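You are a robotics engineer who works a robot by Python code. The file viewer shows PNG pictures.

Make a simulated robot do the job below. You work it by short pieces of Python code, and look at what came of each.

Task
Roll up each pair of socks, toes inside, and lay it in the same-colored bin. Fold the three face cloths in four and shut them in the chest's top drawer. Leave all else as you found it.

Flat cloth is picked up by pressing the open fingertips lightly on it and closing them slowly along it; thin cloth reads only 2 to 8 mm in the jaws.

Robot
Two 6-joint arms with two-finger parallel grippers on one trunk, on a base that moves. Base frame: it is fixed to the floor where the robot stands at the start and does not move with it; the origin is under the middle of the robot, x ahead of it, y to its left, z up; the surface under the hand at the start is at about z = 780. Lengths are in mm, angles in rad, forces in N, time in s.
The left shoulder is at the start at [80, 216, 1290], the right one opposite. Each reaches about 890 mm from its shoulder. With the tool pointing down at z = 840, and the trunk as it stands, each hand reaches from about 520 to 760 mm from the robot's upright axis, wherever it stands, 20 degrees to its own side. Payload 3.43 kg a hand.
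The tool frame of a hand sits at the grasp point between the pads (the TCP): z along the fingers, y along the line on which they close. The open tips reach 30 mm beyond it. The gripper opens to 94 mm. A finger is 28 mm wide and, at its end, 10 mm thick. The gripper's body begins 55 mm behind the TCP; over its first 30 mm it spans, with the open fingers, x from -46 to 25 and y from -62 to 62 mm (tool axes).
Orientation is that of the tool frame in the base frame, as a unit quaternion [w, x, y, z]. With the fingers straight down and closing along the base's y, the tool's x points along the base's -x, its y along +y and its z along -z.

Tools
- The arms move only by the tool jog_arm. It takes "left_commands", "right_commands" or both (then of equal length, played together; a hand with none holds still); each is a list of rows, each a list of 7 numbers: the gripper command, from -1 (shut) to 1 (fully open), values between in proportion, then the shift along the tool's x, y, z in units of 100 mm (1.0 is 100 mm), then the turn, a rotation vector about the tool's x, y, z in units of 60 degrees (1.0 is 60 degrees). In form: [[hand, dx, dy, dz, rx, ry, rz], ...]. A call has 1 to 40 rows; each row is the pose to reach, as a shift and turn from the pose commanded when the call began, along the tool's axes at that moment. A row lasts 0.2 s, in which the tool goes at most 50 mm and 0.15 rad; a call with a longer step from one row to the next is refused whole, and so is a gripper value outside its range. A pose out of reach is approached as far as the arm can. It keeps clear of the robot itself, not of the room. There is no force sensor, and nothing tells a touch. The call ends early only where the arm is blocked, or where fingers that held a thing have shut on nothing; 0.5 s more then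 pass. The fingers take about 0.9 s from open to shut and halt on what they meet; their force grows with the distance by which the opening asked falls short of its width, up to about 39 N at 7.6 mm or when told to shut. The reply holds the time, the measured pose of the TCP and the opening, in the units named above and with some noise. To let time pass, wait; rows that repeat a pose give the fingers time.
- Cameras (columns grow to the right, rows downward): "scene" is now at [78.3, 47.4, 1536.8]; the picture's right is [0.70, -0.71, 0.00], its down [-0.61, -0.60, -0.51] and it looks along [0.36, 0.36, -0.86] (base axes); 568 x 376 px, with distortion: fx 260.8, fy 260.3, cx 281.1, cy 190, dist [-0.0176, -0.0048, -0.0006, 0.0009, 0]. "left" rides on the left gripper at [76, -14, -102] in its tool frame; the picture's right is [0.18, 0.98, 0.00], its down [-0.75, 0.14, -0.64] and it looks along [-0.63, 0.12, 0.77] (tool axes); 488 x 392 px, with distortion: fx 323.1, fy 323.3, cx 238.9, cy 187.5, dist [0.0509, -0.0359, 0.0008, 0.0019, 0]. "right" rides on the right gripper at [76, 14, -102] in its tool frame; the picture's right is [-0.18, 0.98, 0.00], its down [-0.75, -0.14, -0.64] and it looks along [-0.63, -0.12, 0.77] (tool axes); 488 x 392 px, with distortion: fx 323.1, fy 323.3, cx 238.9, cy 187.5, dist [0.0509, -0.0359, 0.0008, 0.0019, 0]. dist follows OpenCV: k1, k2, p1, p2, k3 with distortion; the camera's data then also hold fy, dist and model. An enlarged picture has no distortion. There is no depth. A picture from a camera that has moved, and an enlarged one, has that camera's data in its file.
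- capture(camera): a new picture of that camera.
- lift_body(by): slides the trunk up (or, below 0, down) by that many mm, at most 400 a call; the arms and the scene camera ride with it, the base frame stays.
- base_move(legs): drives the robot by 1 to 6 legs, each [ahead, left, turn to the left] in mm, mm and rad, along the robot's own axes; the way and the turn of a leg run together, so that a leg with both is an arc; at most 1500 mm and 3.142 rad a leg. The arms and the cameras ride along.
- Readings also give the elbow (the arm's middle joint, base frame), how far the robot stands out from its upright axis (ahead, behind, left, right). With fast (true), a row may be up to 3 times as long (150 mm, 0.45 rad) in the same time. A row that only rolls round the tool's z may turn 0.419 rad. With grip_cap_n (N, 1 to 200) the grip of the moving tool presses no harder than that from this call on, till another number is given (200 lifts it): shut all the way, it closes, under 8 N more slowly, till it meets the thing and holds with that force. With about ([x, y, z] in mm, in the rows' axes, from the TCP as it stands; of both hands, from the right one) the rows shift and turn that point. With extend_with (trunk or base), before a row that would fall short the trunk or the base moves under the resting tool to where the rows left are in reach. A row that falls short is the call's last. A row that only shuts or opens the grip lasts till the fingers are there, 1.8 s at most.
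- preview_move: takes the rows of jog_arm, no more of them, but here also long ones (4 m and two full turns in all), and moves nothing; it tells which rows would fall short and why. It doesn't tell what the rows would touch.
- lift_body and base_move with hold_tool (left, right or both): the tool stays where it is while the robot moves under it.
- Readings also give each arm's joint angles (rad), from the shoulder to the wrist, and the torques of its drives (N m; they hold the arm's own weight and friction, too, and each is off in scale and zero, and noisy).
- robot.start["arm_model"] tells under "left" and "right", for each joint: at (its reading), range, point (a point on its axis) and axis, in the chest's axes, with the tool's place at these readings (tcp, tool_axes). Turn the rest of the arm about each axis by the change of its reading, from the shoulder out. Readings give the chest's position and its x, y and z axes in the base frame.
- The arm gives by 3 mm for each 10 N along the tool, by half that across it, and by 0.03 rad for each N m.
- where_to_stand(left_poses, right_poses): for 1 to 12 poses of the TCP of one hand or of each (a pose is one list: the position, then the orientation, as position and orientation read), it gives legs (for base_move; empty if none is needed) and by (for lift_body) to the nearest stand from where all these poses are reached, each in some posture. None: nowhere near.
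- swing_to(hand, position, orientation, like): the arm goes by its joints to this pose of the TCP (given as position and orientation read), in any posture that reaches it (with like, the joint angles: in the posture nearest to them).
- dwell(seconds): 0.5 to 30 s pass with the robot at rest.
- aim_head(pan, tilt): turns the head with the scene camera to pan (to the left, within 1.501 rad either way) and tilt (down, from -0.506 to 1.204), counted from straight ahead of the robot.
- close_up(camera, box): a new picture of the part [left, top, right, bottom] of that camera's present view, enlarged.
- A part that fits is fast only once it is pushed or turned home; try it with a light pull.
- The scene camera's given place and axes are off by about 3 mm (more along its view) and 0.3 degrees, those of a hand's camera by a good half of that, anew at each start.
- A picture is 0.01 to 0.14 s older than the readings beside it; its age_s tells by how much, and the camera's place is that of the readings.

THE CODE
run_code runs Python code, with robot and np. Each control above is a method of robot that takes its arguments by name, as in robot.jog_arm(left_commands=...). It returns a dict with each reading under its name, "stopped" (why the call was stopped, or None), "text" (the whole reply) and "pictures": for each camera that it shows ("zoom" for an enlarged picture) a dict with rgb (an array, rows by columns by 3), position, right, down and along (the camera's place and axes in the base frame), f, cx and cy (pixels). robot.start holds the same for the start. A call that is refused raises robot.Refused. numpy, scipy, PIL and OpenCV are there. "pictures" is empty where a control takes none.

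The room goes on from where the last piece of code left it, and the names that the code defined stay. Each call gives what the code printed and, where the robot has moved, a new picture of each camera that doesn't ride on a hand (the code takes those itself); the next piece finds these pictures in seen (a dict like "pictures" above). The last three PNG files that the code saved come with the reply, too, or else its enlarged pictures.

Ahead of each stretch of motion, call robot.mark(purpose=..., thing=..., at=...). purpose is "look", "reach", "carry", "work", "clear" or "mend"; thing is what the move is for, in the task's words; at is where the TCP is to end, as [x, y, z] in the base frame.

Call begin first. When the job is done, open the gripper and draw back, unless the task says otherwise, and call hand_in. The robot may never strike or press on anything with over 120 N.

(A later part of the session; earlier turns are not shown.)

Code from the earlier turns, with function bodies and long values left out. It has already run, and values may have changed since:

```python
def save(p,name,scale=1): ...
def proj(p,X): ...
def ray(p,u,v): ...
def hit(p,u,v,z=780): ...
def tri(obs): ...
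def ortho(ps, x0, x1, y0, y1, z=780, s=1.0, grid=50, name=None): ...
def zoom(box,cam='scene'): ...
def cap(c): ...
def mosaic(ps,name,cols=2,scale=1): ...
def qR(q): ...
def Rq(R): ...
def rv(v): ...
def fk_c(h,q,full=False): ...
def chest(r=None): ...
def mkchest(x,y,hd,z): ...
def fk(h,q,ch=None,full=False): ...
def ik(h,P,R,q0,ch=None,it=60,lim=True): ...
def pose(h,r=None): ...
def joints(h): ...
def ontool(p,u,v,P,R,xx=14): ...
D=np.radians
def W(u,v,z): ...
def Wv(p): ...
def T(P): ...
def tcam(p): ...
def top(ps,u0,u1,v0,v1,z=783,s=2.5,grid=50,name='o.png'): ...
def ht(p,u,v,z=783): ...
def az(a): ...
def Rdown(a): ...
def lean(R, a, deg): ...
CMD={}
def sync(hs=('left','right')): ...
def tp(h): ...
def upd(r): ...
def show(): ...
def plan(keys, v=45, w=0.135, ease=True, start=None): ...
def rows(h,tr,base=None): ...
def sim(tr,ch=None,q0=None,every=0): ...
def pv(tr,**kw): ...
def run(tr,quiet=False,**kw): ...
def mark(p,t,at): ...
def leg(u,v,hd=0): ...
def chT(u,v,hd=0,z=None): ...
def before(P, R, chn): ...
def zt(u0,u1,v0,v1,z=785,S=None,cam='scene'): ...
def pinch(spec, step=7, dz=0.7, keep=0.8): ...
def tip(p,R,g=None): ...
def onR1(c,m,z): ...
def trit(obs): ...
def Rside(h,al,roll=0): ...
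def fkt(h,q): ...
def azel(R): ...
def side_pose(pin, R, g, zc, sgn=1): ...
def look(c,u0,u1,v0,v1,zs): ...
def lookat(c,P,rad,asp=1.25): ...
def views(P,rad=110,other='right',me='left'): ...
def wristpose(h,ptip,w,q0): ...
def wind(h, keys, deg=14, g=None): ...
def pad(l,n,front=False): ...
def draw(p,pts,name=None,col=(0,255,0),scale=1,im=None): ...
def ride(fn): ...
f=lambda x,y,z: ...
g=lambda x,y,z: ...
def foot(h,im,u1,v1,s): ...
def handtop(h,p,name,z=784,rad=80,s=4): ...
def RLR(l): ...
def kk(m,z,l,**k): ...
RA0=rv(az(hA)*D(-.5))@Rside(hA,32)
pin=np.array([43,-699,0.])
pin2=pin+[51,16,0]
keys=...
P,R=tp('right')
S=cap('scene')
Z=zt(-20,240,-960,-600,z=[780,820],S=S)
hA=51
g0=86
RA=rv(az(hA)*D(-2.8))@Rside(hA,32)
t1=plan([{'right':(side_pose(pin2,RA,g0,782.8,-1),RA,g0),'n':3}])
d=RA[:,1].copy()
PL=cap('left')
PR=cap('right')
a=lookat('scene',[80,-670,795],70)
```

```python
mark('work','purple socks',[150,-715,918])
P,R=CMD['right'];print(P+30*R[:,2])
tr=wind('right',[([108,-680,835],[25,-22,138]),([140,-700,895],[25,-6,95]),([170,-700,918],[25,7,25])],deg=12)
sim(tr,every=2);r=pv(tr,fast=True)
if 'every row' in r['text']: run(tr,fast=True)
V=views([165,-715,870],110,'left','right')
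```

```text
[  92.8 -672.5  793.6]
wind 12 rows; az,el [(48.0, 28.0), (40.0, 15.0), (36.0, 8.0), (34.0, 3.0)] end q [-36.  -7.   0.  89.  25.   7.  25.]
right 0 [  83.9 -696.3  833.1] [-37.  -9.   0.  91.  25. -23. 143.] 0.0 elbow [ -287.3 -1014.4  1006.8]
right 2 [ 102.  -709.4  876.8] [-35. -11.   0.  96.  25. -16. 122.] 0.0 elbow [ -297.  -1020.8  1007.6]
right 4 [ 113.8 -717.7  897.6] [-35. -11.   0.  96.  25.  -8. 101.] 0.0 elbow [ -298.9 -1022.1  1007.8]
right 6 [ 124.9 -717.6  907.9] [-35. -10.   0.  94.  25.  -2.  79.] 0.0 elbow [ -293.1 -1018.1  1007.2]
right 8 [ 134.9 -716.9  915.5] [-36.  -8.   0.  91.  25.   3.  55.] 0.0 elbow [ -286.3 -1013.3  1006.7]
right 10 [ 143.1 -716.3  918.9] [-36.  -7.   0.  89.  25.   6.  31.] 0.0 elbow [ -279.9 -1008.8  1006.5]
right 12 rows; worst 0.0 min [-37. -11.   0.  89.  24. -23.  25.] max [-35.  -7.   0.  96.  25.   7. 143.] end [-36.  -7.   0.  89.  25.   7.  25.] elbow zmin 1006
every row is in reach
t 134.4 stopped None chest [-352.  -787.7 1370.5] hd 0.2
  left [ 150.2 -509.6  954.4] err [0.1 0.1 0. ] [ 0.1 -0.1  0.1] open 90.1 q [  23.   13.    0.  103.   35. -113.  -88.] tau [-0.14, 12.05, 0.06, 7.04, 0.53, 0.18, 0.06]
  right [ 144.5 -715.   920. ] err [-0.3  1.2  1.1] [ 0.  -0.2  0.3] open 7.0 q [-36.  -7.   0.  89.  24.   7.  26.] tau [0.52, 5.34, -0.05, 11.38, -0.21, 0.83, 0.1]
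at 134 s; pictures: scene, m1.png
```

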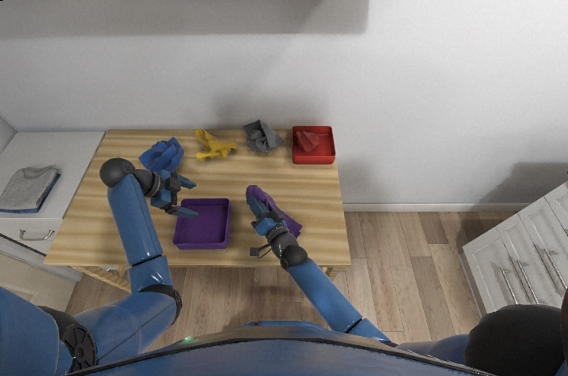

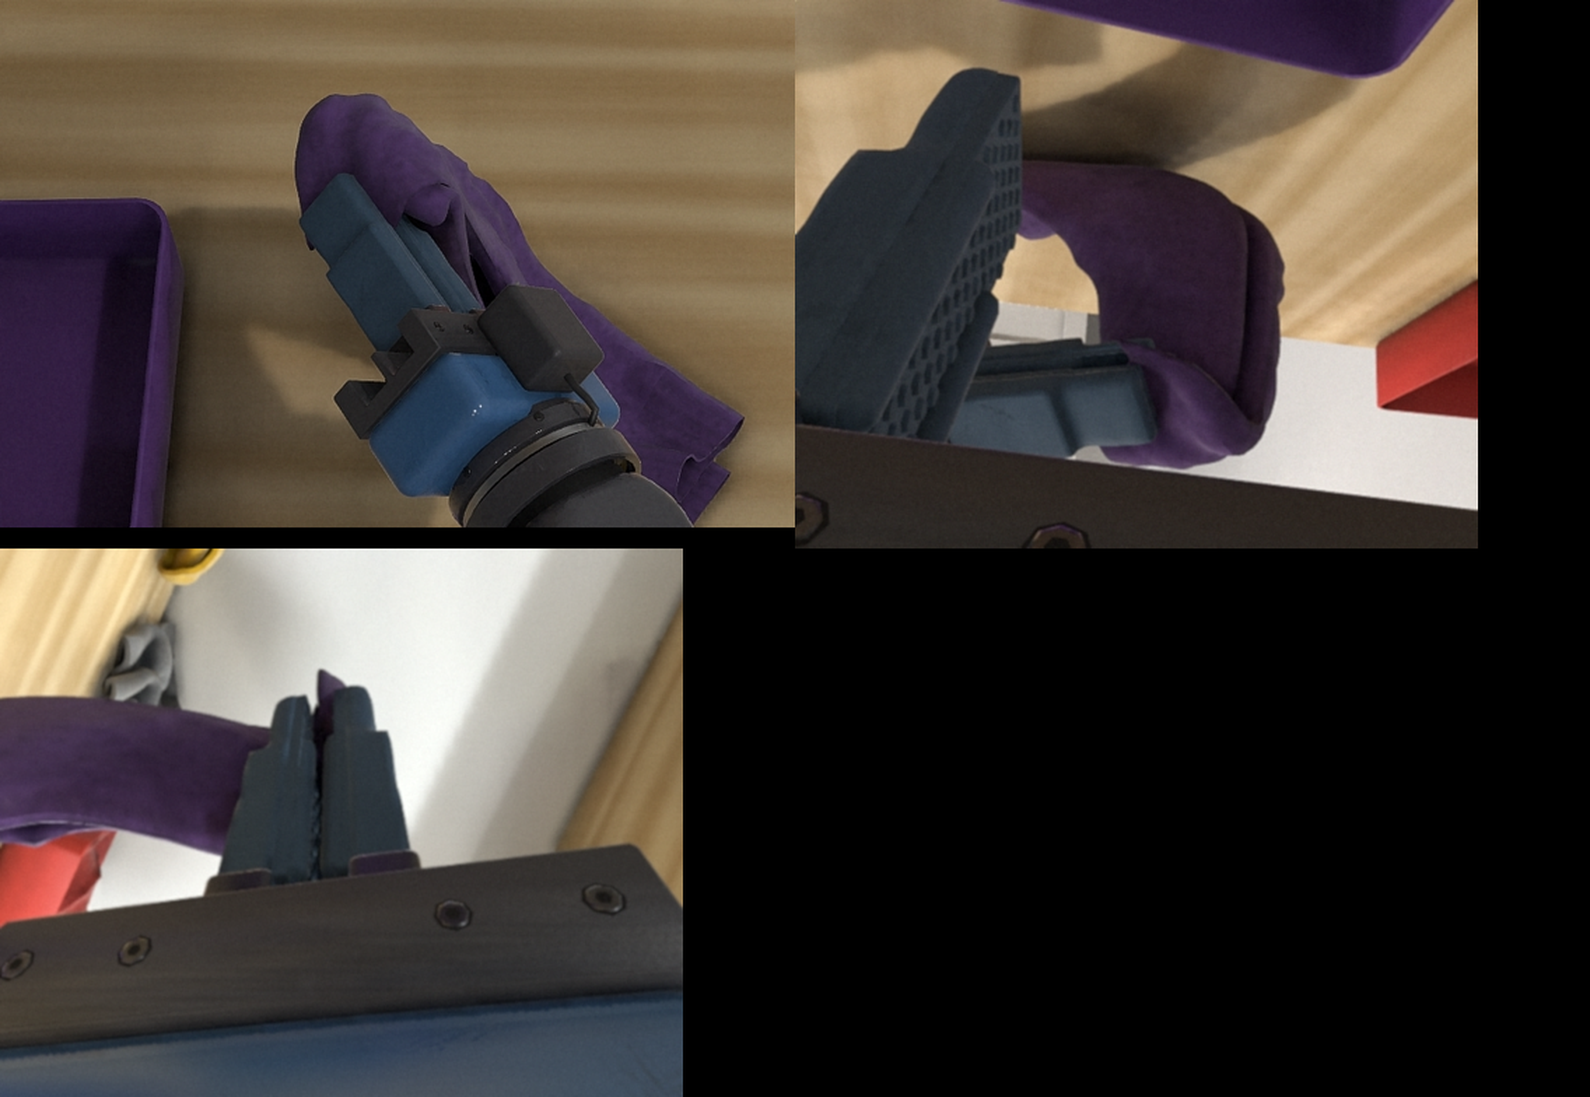

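```python
tr=wind('right',[([215,-680,965],[22,30,15]),([230,-670,975],[20,36,-30])],deg=12)
sim(tr,every=2);r=pv(tr,fast=True)
for P,R,g in tr['right'][::2]:
    print('cam z',round(min((P+R@np.array([x,y,z]))[2] for x in(96,) for y in(-5,35) for z in(-125,-85))),'wrist',P-205*R[:,2])
```

```text
wind 11 rows; az,el [(32.0, -0.0), (28.0, -10.0), (26.0, -16.0), (26.0, -19.0)] end q [-38.   8.   0.  67.  20.  36. -30.]
right 0 [ 149.4 -714.   923.4] [-36.  -6.   0.  88.  25.  10.  25.] 0.0 elbow [ -273.7 -1004.5  1006.3]
right 2 [ 166.6 -705.5  939.4] [-37.  -2.   0.  82.  24.  19.  23.] 0.0 elbow [-254.5 -990.1 1007. ]
right 4 [ 180.9 -697.8  951.5] [-38.   1.   0.  77.  23.  26.  19.] 0.0 elbow [-236.5 -975.8 1009.2]
right 6 [ 191.8 -691.3  958.8] [-38.   4.   0.  72.  22.  31.  12.] 0.0 elbow [-221.9 -964.2 1012. ]
right 8 [ 200.1 -685.8  963.7] [-38.   7.   0.  69.  21.  35.  -8.] 0.0 elbow [-210.2 -954.9 1015. ]
right 10 [ 204.4 -682.4  965.3] [-38.   8.   0.  67.  20.  36. -30.] 0.0 elbow [-204.1 -950.1 1016.8]
right 11 rows; worst 0.0 min [-38.  -6.   0.  67.  20.  10. -30.] max [-36.   8.   0.  88.  25.  36.  25.] end [-38.   8.   0.  67.  20.  36. -30.] elbow zmin 1006
every row is in reach
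cam z 857 wrist [ -24.3 -822.8  922.6]
cam z 855 wrist [ -10.5 -805.6  914. ]
cam z 851 wrist [   3.5 -790.6  907.5]
cam z 846 wrist [  15.2 -779.3  903.2]
cam z 835 wrist [  24.7 -770.9  900.3]
cam z 830 wrist [  29.9 -766.8  898.8]
at 134 s; pictures: scene
```

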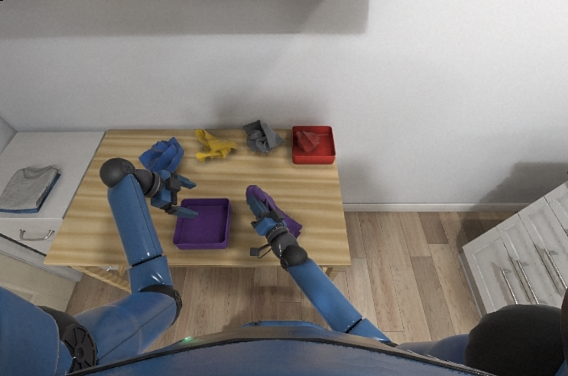

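```python
tr=wind('right',[([220,-680,955],[22,34,15]),([240,-668,965],[20,43,-35])],deg=12)
sim(tr);print(min((P+R@np.array([96,y,-125]))[2] for P,R,g in tr['right'] for y in(-5,35)))
run(tr,fast=True)
V=views([225,-680,910],110,'left','right')
```

```text
wind 13 rows; az,el [(32.0, 0.0), (29.0, -8.0), (26.0, -15.0), (24.0, -19.0), (24.0, -21.0)] end q [-38.  12.   0.  58.  20.  43. -35.]
right 13 rows; worst 0.0 min [-38.  -6.   0.  58.  20.   9. -35.] max [-36.  12.   0.  88.  25.  43.  25.] end [-38.  12.   0.  58.  20.  43. -35.] elbow zmin 1006
814.7512624553652
t 137.6 stopped None chest [-352.1 -787.8 1370.5] hd 0.2
  left [ 150.1 -509.7  954.5] err [0.  0.  0.1] [ 0.1 -0.1  0.1] open 90.1 q [  23.   13.    0.  103.   35. -113.  -88.] tau [-0.19, 12.1, 0.1, 7.1, 0.53, 0.18, 0.07]
  right [ 214.2 -678.2  955.3] err [-0.1  1.1  1. ] [-0.1 -0.1  0.3] open 4.7 q [-38.  12.   0.  59.  20.  43. -35.] tau [0.72, 9.65, -0.15, 10.54, -0.58, 0.81, 0.02]
at 138 s; pictures: scene, m1.png
```

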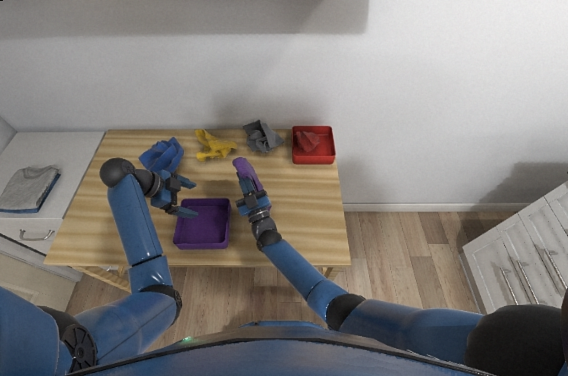

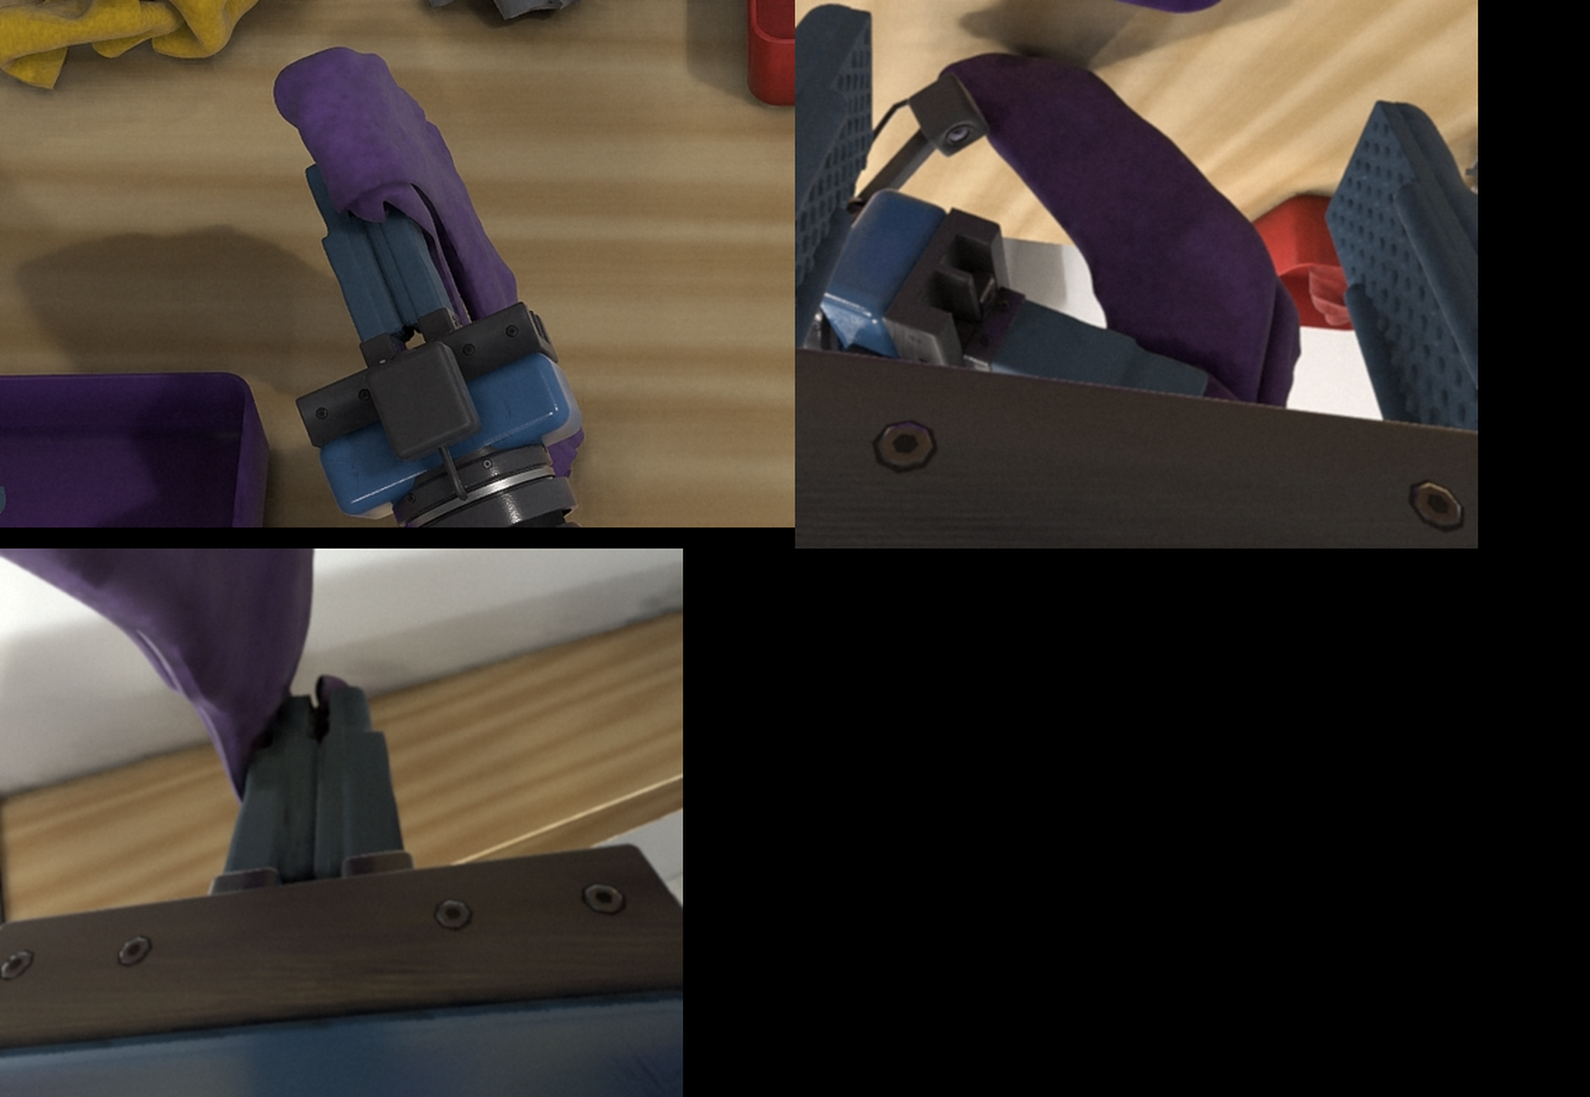

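```python
a=lookat('scene',[240,-672,960],45);b=lookat('right',[240,-668,965],45);mosaic([a,b],'m1.png',2,1.4)
```

```text
at 138 s; pictures: m1.png
```

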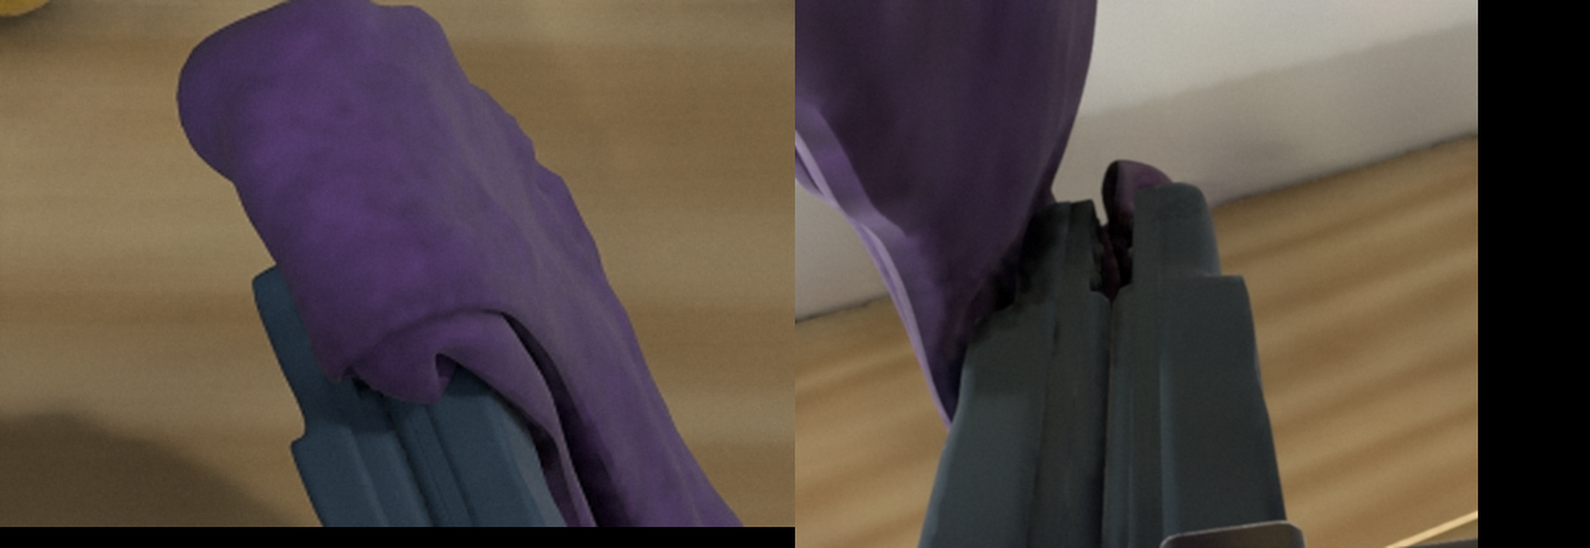

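```python
tr=wind('right',[([222,-690,945],[20,26,-95]),([200,-705,925],[20,10,-165])],deg=12)
sim(tr);print(min((P+R@np.array([96,y,-125]))[2] for P,R,g in tr['right'] for y in(-5,35)))
run(tr,fast=True)
V=views([195,-705,890],110,'left','right')
```

```text
wind 12 rows; az,el [(24.0, -20.0), (26.0, -14.0), (28.0, -8.0), (30.0, -3.0)] end q [ -34.   -3.    0.   85.   20.   10. -165.]
right 12 rows; worst 0.0 min [ -38.   -3.    0.   60.   20.   10. -165.] max [-34.  11.   0.  85.  20.  41. -41.] end [ -34.   -3.    0.   85.   20.   10. -165.] elbow zmin 1007
814.1754645501398
t 140.3 stopped None chest [-352.  -787.8 1370.5] hd 0.2
  left [ 150.2 -509.7  954.4] err [ 0.1 -0.   0. ] [ 0.1 -0.1  0.1] open 90.1 q [  23.   13.    0.  103.   35. -113.  -88.] tau [-0.02, 11.92, -0.05, 7.13, 0.51, 0.18, 0.08]
  right [ 174.1 -719.   925.3] err [-0.   1.1  0.7] [-0.2 -0.  -0.1] open 4.3 q [ -34.   -3.    0.   85.   21.   10. -167.] tau [-0.42, 6.58, -0.11, 11.11, -0.2, 0.9, -0.11]
at 141 s; pictures: scene, m1.png
```

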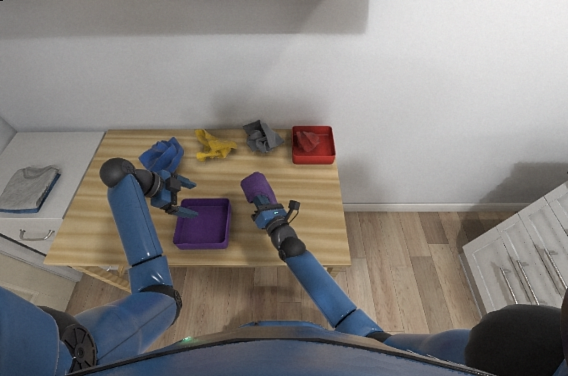

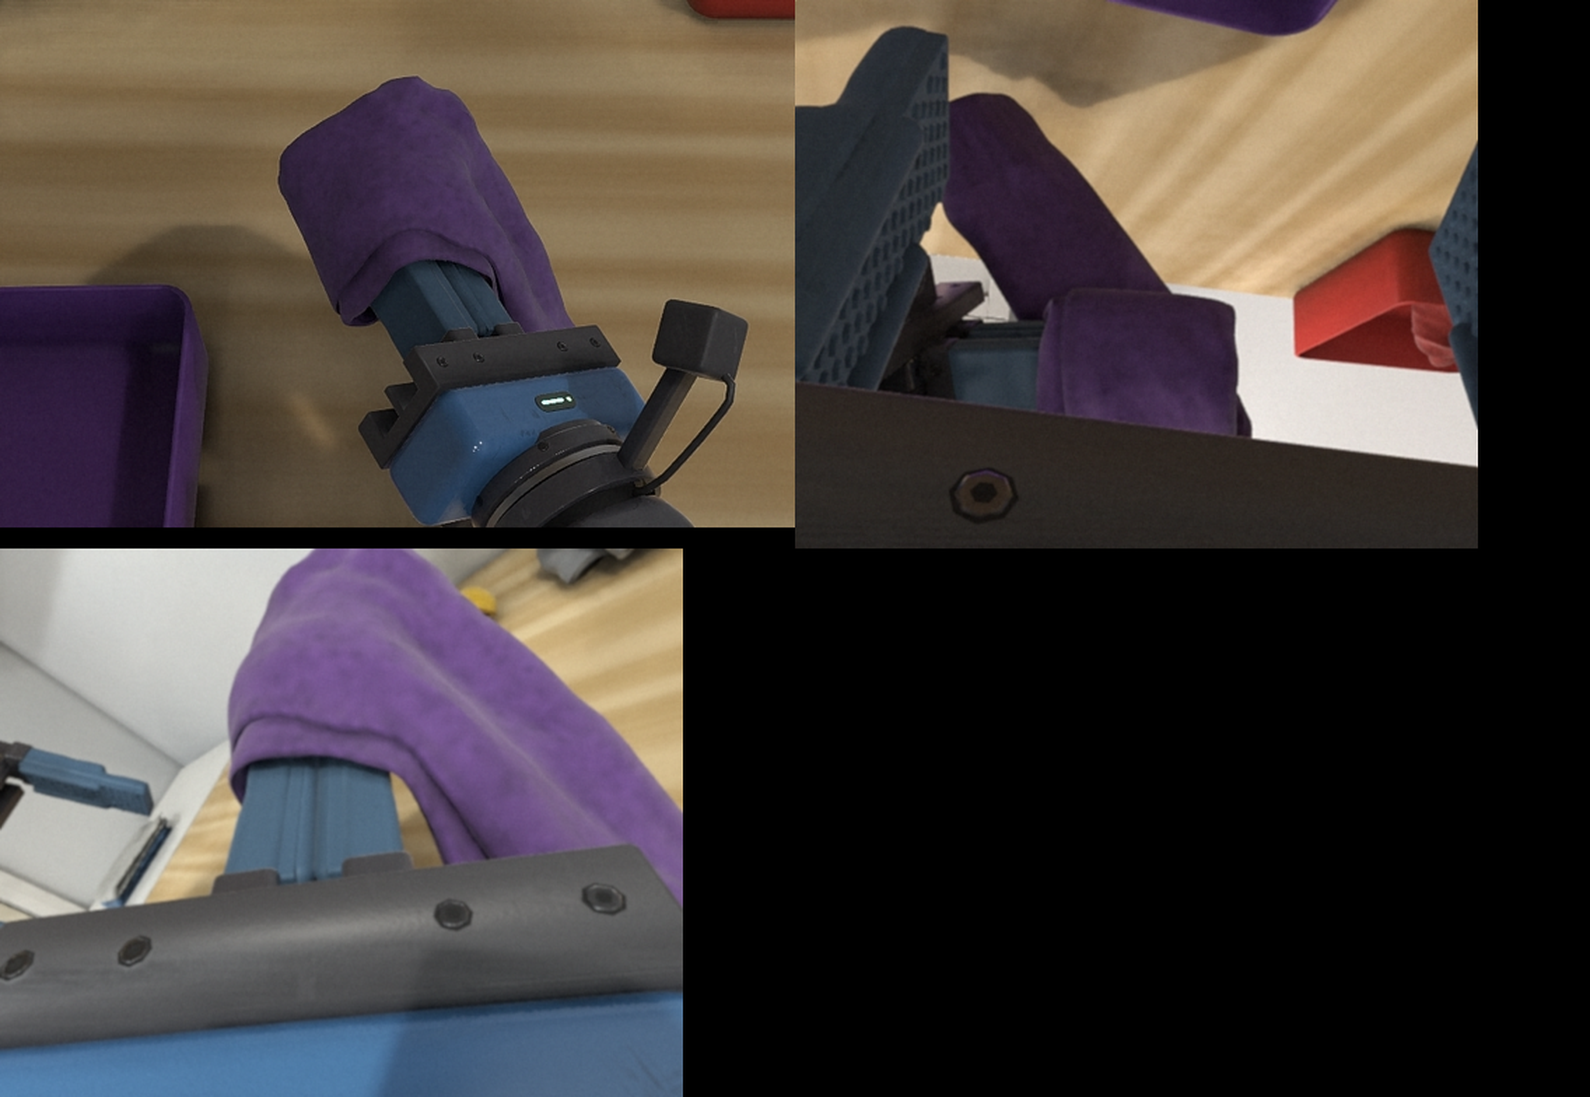

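```python
tr=wind('right',[([330,-690,912],[5,7,-168]),([392,-680,895],[-35,7,-169]),([395,-680,890],[-95,8,-169])],deg=8)
sim(tr);r=pv(tr,fast=True)
if 'every row' in r['text']: run(tr,fast=True)
V=views([385,-690,870],100,'left','right')
```

```text
wind 16 rows; az,el [(29.0, 0.0), (27.0, 7.0), (28.0, 12.0), (30.0, 14.0), (31.0, 15.0), (32.0, 17.0)] end q [ -23.   32.    0.   41.  -95.    8. -169.]
right 16 rows; worst 0.0 min [ -32.    2.    0.   40.  -95.    7. -169.] max [ -23.   32.    0.   79.   17.    9. -166.] end [ -23.   32.    0.   41.  -95.    8. -169.] elbow zmin 1010
every row is in reach
t 144.8 stopped None chest [-352.  -787.7 1370.5] hd 0.2
  left [ 150.2 -509.6  954.4] err [0.1 0.1 0. ] [ 0.1 -0.1  0.1] open 90.1 q [  23.   13.    0.  103.   35. -113.  -88.] tau [-0.09, 11.94, -0.01, 7.05, 0.55, 0.19, 0.09]
  right [ 370.3 -694.3  899.9] err [-0.3  0.8  1.2] [ 0.1 -0.2  0.3] open 4.3 q [ -23.   32.    0.   42.  -95.    8. -169.] tau [0.15, 14.87, -0.06, 10.98, 0.06, 0.01, -0.03]
at 145 s; pictures: scene, m1.png
```

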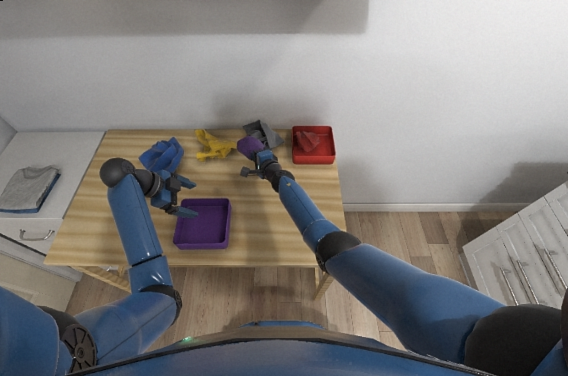

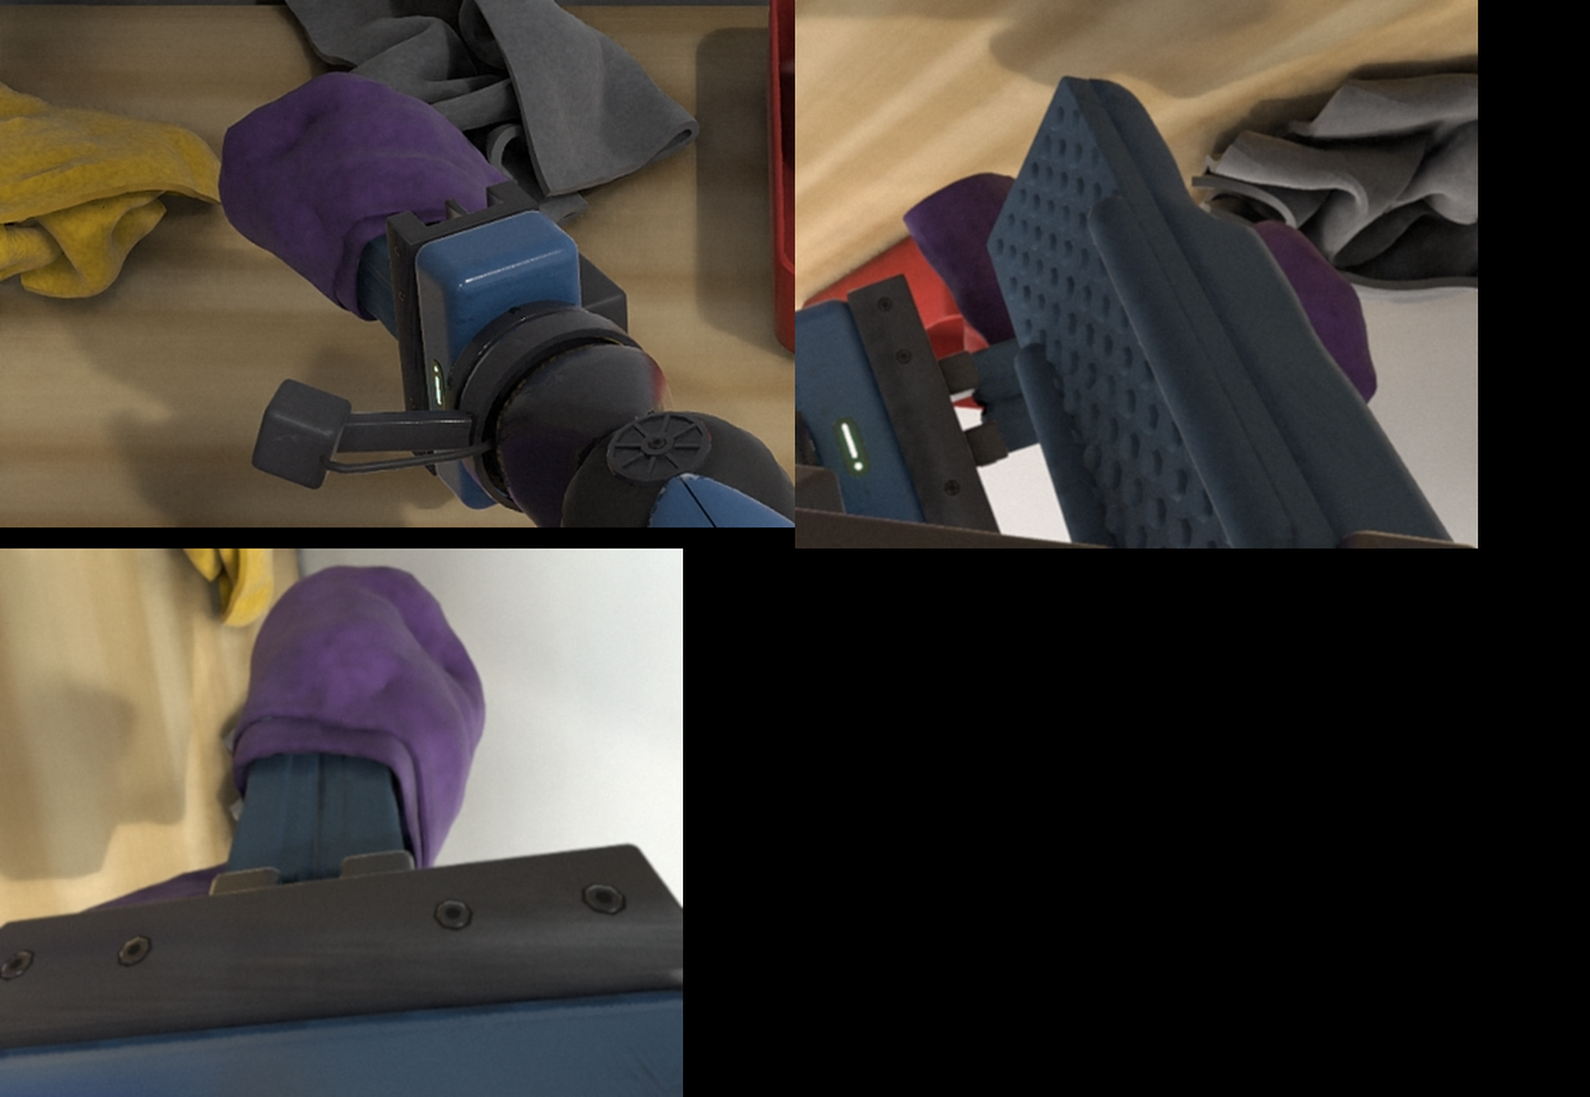

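```python
tr=wind('right',[([340,-700,895],[-135,22,-169]),([275,-715,900],[-160,36,-169])],deg=9)
sim(tr);r=pv(tr,fast=True)
if 'every row' in r['text']: run(tr,fast=True)
V=views([270,-718,880],100,'left','right')
```

```text
wind 11 rows; az,el [(33.0, 17.0), (37.0, 18.0), (38.0, 23.0), (37.0, 28.0)] end q [ -23.    9.    0.   86. -160.   36. -169.]
right 11 rows; worst 0.0 min [ -23.    9.    0.   44. -160.    9. -169.] max [ -21.   31.    0.   86. -100.   36. -169.] end [ -23.    9.    0.   86. -160.   36. -169.] elbow zmin 1019
every row is in reach
t 151.2 stopped None chest [-352.  -787.8 1370.5] hd 0.2
  left [ 150.2 -509.6  954.4] err [0.1 0.1 0. ] [ 0.1 -0.1  0.1] open 90.1 q [  23.   13.    0.  103.   35. -113.  -88.] tau [-0.13, 11.78, -0.03, 7.22, 0.52, 0.19, 0.07]
  right [ 253.9 -730.6  915.3] err [0.  0.2 1. ] [0.2 0.1 0.2] open 4.3 q [ -23.   10.    0.   86. -160.   36. -169.] tau [-0.53, 10.55, -0.04, 10.7, 0.15, -0.89, 0.01]
at 152 s; pictures: scene, m1.png
```

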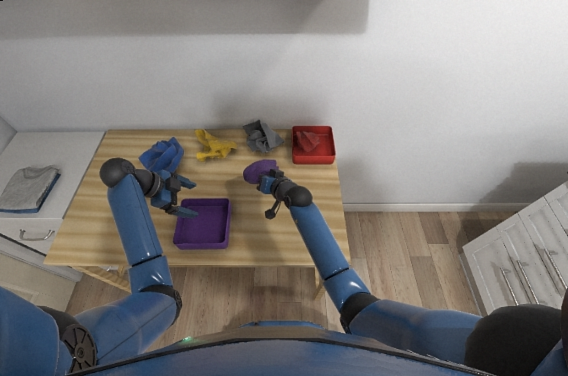

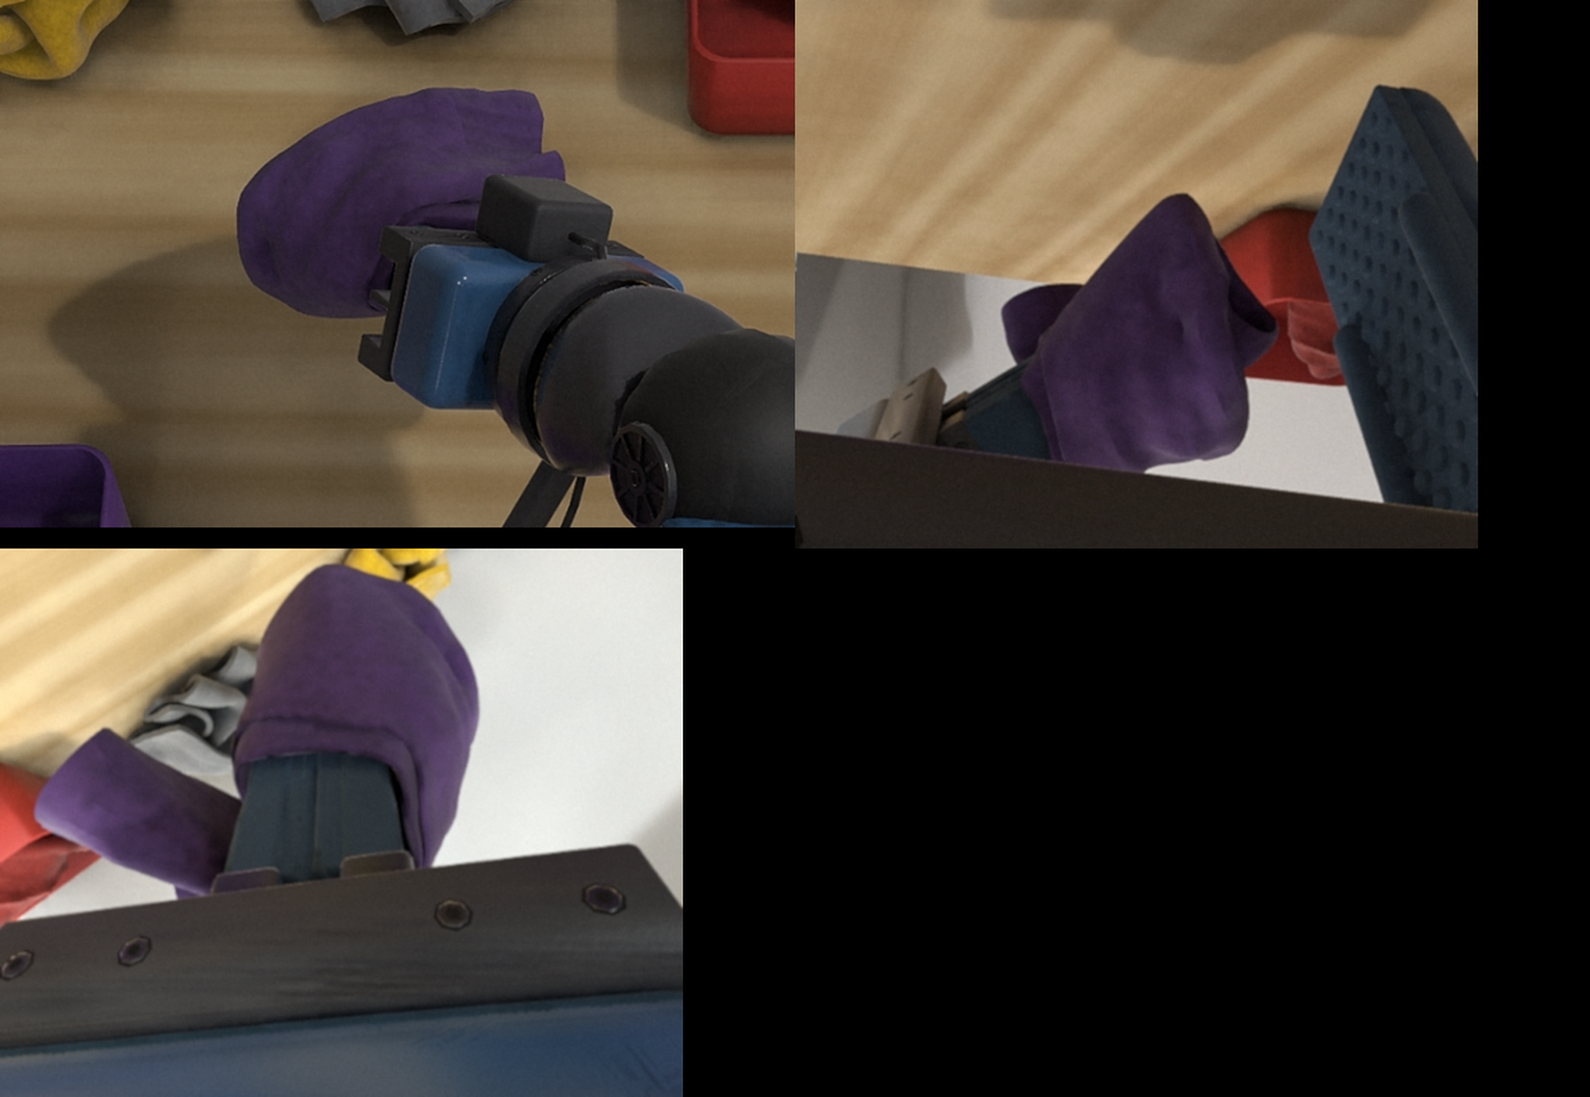

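```python
sync()
trA=wind('right',[([255,-722,903],[-160,6,-169])],deg=8)
PAe,RAe,_=trA['right'][-1];tipA=PAe+30*RAe[:,2];ha,ta=azel(RAe);print(ha,ta,tipA)
RB=lean(Rdown(ha),ha-90,25)
ctr=tipA+26*RAe[:,2]
trB=plan([{'left':([225,-590,985],lean(Rdown(65),-50,32),94)},{'left':(ctr-RB[:,2]*88,RB,94)}],v=25,w=.12)
n=max(len(trA['right']),len(trB['left']))
tr={'right':pad(trA['right'],n),'left':pad(trB['left'],n)}
q=sim(tr,every=4);r=pv(tr)
t2=plan([{'left':(ctr-RB[:,2]*2,RB,94)}],start={'left':tr['left'][-1]});sim(t2,q0=q);
```

```text
wind 13 rows; az,el [(37.0, 28.0), (34.0, 23.0), (32.0, 18.0), (31.0, 14.0), (29.0, 11.0)] end q [ -27.    3.    0.   82. -160.    6. -169.]
29.0 11.0 [ 255. -722.  903.]
right 0 [ 252.8 -730.8  915. ] [ -23.    9.    0.   86. -159.   35. -169.] 0.0 elbow [-186.5 -966.3 1018.5]
right 4 [ 244.3 -732.9  912.7] [ -25.    6.    0.   86. -160.   25. -169.] 0.0 elbow [-203.9 -972.1 1014.2]
right 8 [ 236.1 -734.9  910.5] [ -26.    4.    0.   84. -160.   15. -169.] 0.0 elbow [-216.8 -976.5 1011.6]
right 12 [ 229.3 -736.5  908.5] [ -27.    3.    0.   82. -160.    6. -169.] 0.0 elbow [-224.6 -979.  1010.3]
right 13 rows; worst 0.0 min [ -27.    3.    0.   82. -160.    6. -169.] max [ -23.    9.    0.   86. -159.   35. -169.] end [ -27.    3.    0.   82. -160.    6. -169.] elbow zmin 1010
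left 0 [ 158.3 -516.   958.7] [  22.   13.    0.  103.   34. -112.  -90.] 0.0 elbow [-161.7 -528.3 1026.3]
left 4 [ 212.6 -571.   983.1] [  12.   16.    0.  103.   29. -104. -108.] 0.0 elbow [-137.6 -544.6 1033.3]
left 8 [ 246.3 -633.6  984. ] [   3.   21.    0.   97.   25. -101. -128.] 0.0 elbow [-105.5 -565.  1046.8]
left 12 [ 259.2 -676.9  978. ] [  -3.   25.    0.   91.   21. -101. -141.] 0.0 elbow [ -84.2 -583.4 1058.8]
left 13 rows; worst 0.0 min [  -3.   13.    0.   91.   21. -112. -141.] max [  22.   25.    0.  103.   34. -101.  -90.] end [  -3.   25.    0.   91.   21. -101. -141.] elbow zmin 1026
every row is in reach
left 2 rows; worst 0.0 min [  -7.   25.    0.   75.   20.  -94. -143.] max [  -5.   26.    0.   84.   21.  -86. -142.] end [  -7.   26.    0.   75.   20.  -86. -143.] elbow zmin 1058
at 152 s; pictures: scene
```

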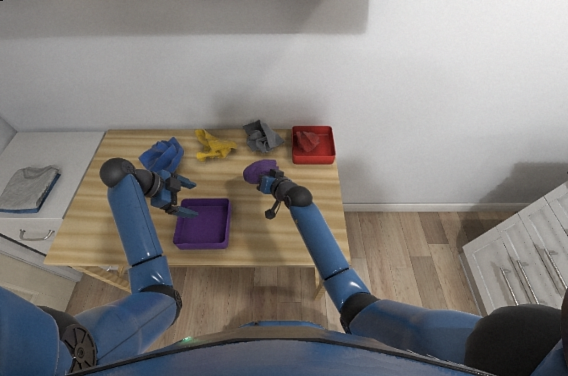

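```python
mark('reach','roll of purple socks',ctr)
run(tr)
V=views(tipA,90,'left','right')
a=RAe[:,2];yl=RB[:,1];ims=[]
for p in V:
    im=draw(p,[tipA+a*k for k in(-30,-20,-10)],col=(0,255,255));im=draw(p,[tipA],col=(255,255,0),im=im);im=draw(p,[tipA+a*k for k in(10,20,30,40,50)],im=im)
    im=draw(p,[tipA+a*26+yl*k for k in(-47,-30,30,47)],col=(255,0,0),im=im);ims.append(im)
mosaic(ims,'m1.png',2,1.4)
```

```text
t 155.1 stopped None chest [-352.  -787.7 1370.5] hd 0.2
  left [ 258.4 -676.8  978.6] err [-0.8  0.1  0.6] [-0.1  0.1 -0.3] open 94.0 q [  -3.   25.    0.   91.   21. -101. -141.] tau [-0.24, 15.44, 0.03, 7.53, 0.35, 0.34, 0.11]
  right [ 229.  -736.1  908.1] err [-0.3  0.3 -0.4] [-0.4 -0.2  0.2] open 4.3 q [ -27.    3.    0.   83. -159.    6. -171.] tau [0.1, 8.63, -0.32, 11.27, 0.05, -0.95, -0.08]
at 156 s; pictures: scene, m1.png
```

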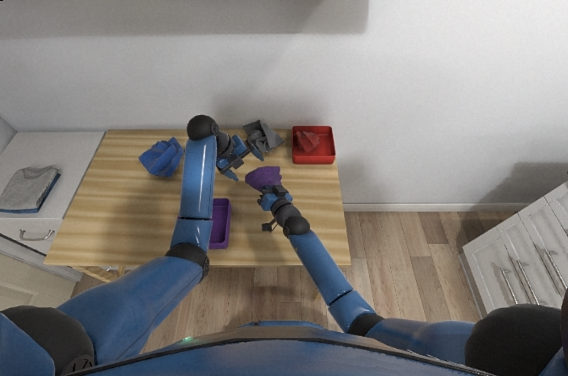

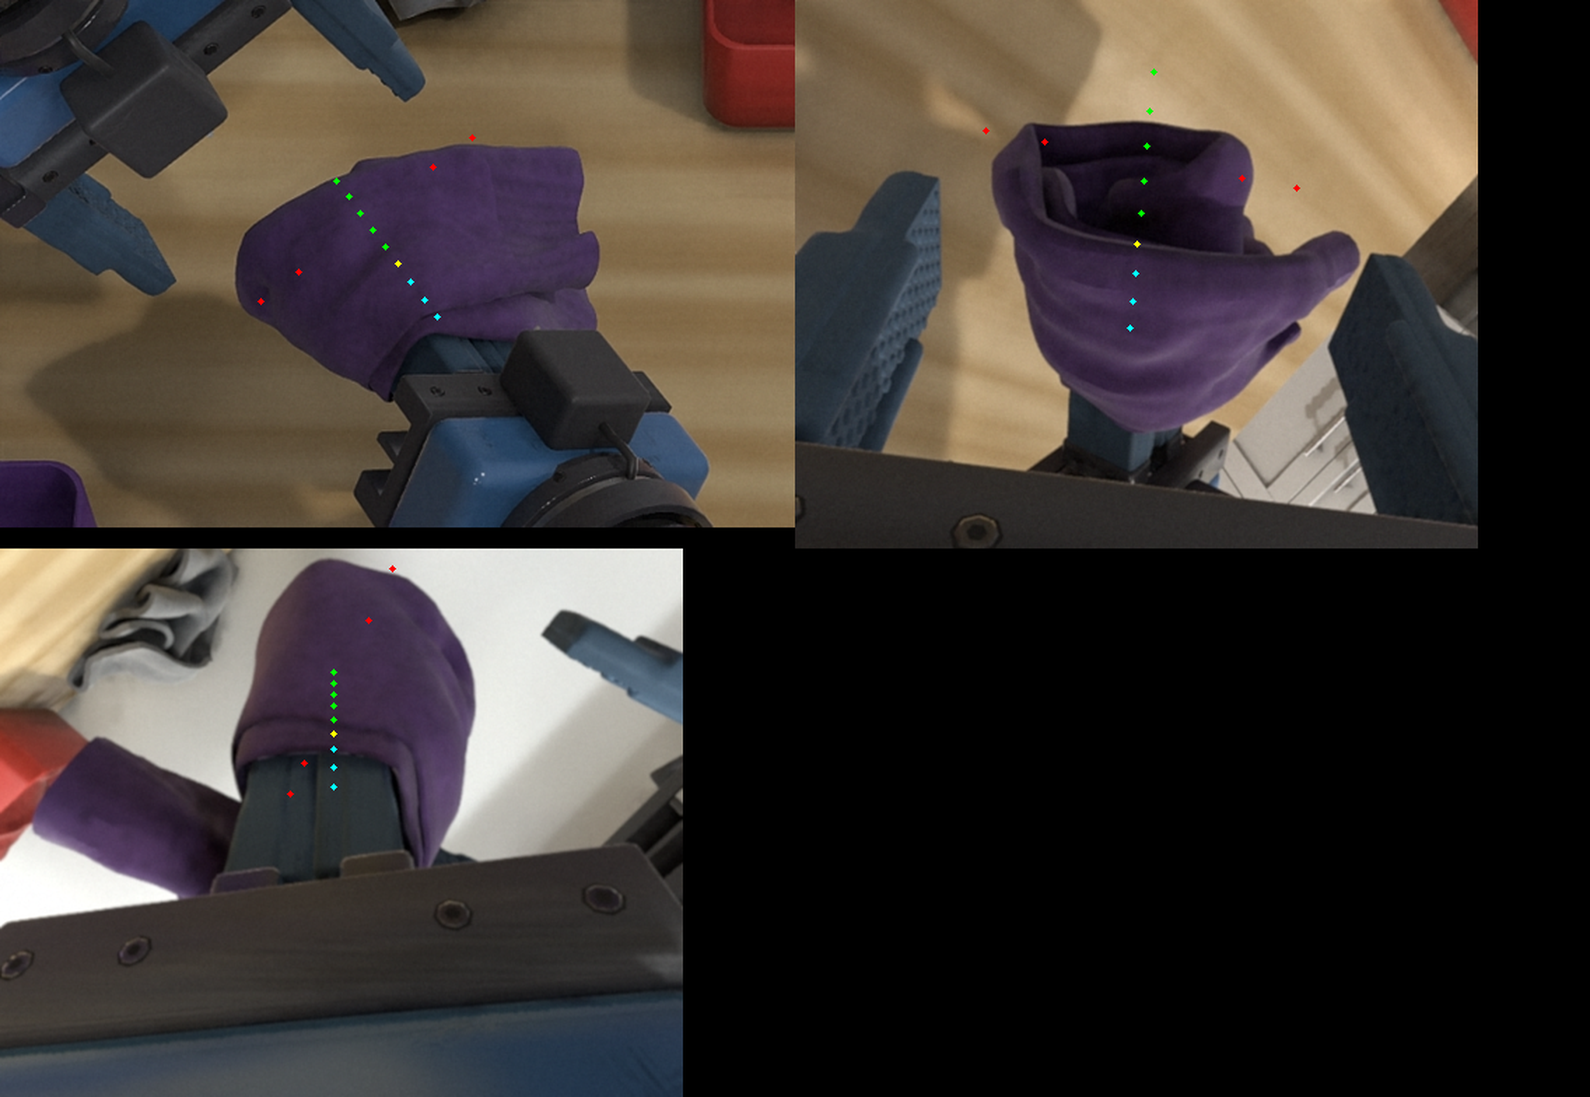

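```python
sync()
yl=RB[:,1]*np.sign(RB[:,1]@az(ha+90))
ctr=tipA+24*RAe[:,2]+yl*2
tr=plan([{'left':(ctr-RB[:,2]*4,RB,94)}],v=25);sim(tr);run(tr,quiet=True)
P,R=CMD['left']
run({'left':[(P,R,g) for g in(75,55,40,25,10,0)]},grip_cap_n=22)
V=views(tipA,80,'left','right')
```

```text
left 5 rows; worst 0.0 min [  -7.   25.    0.   76.   20. -100. -143.] max [  -4.   25.    0.   89.   21.  -87. -141.] end [  -7.   25.    0.   76.   20.  -87. -143.] elbow zmin 1058
t 163.1 stopped None chest [-351.9 -787.8 1370.5] hd 0.2
  left [ 275.5 -707.9  902.7] err [ 1.6 -0.5  1.3] [-0.1 -0.1  0.5] open 13.7 q [  -7.   25.    0.   76.   20.  -87. -142.] tau [0.24, 11.55, 0.05, 6.26, -0.13, -1.13, -0.05]
  right [ 225.7 -734.1  907.2] err [-3.4  2.  -0.9] [-0.3  0.2  0.6] open 4.3 q [ -28.    2.    0.   83. -158.    6. -172.] tau [5.65, 10.59, -0.25, 13.75, 0.11, -1.85, 0.1]
at 164 s; pictures: scene, m1.png
```

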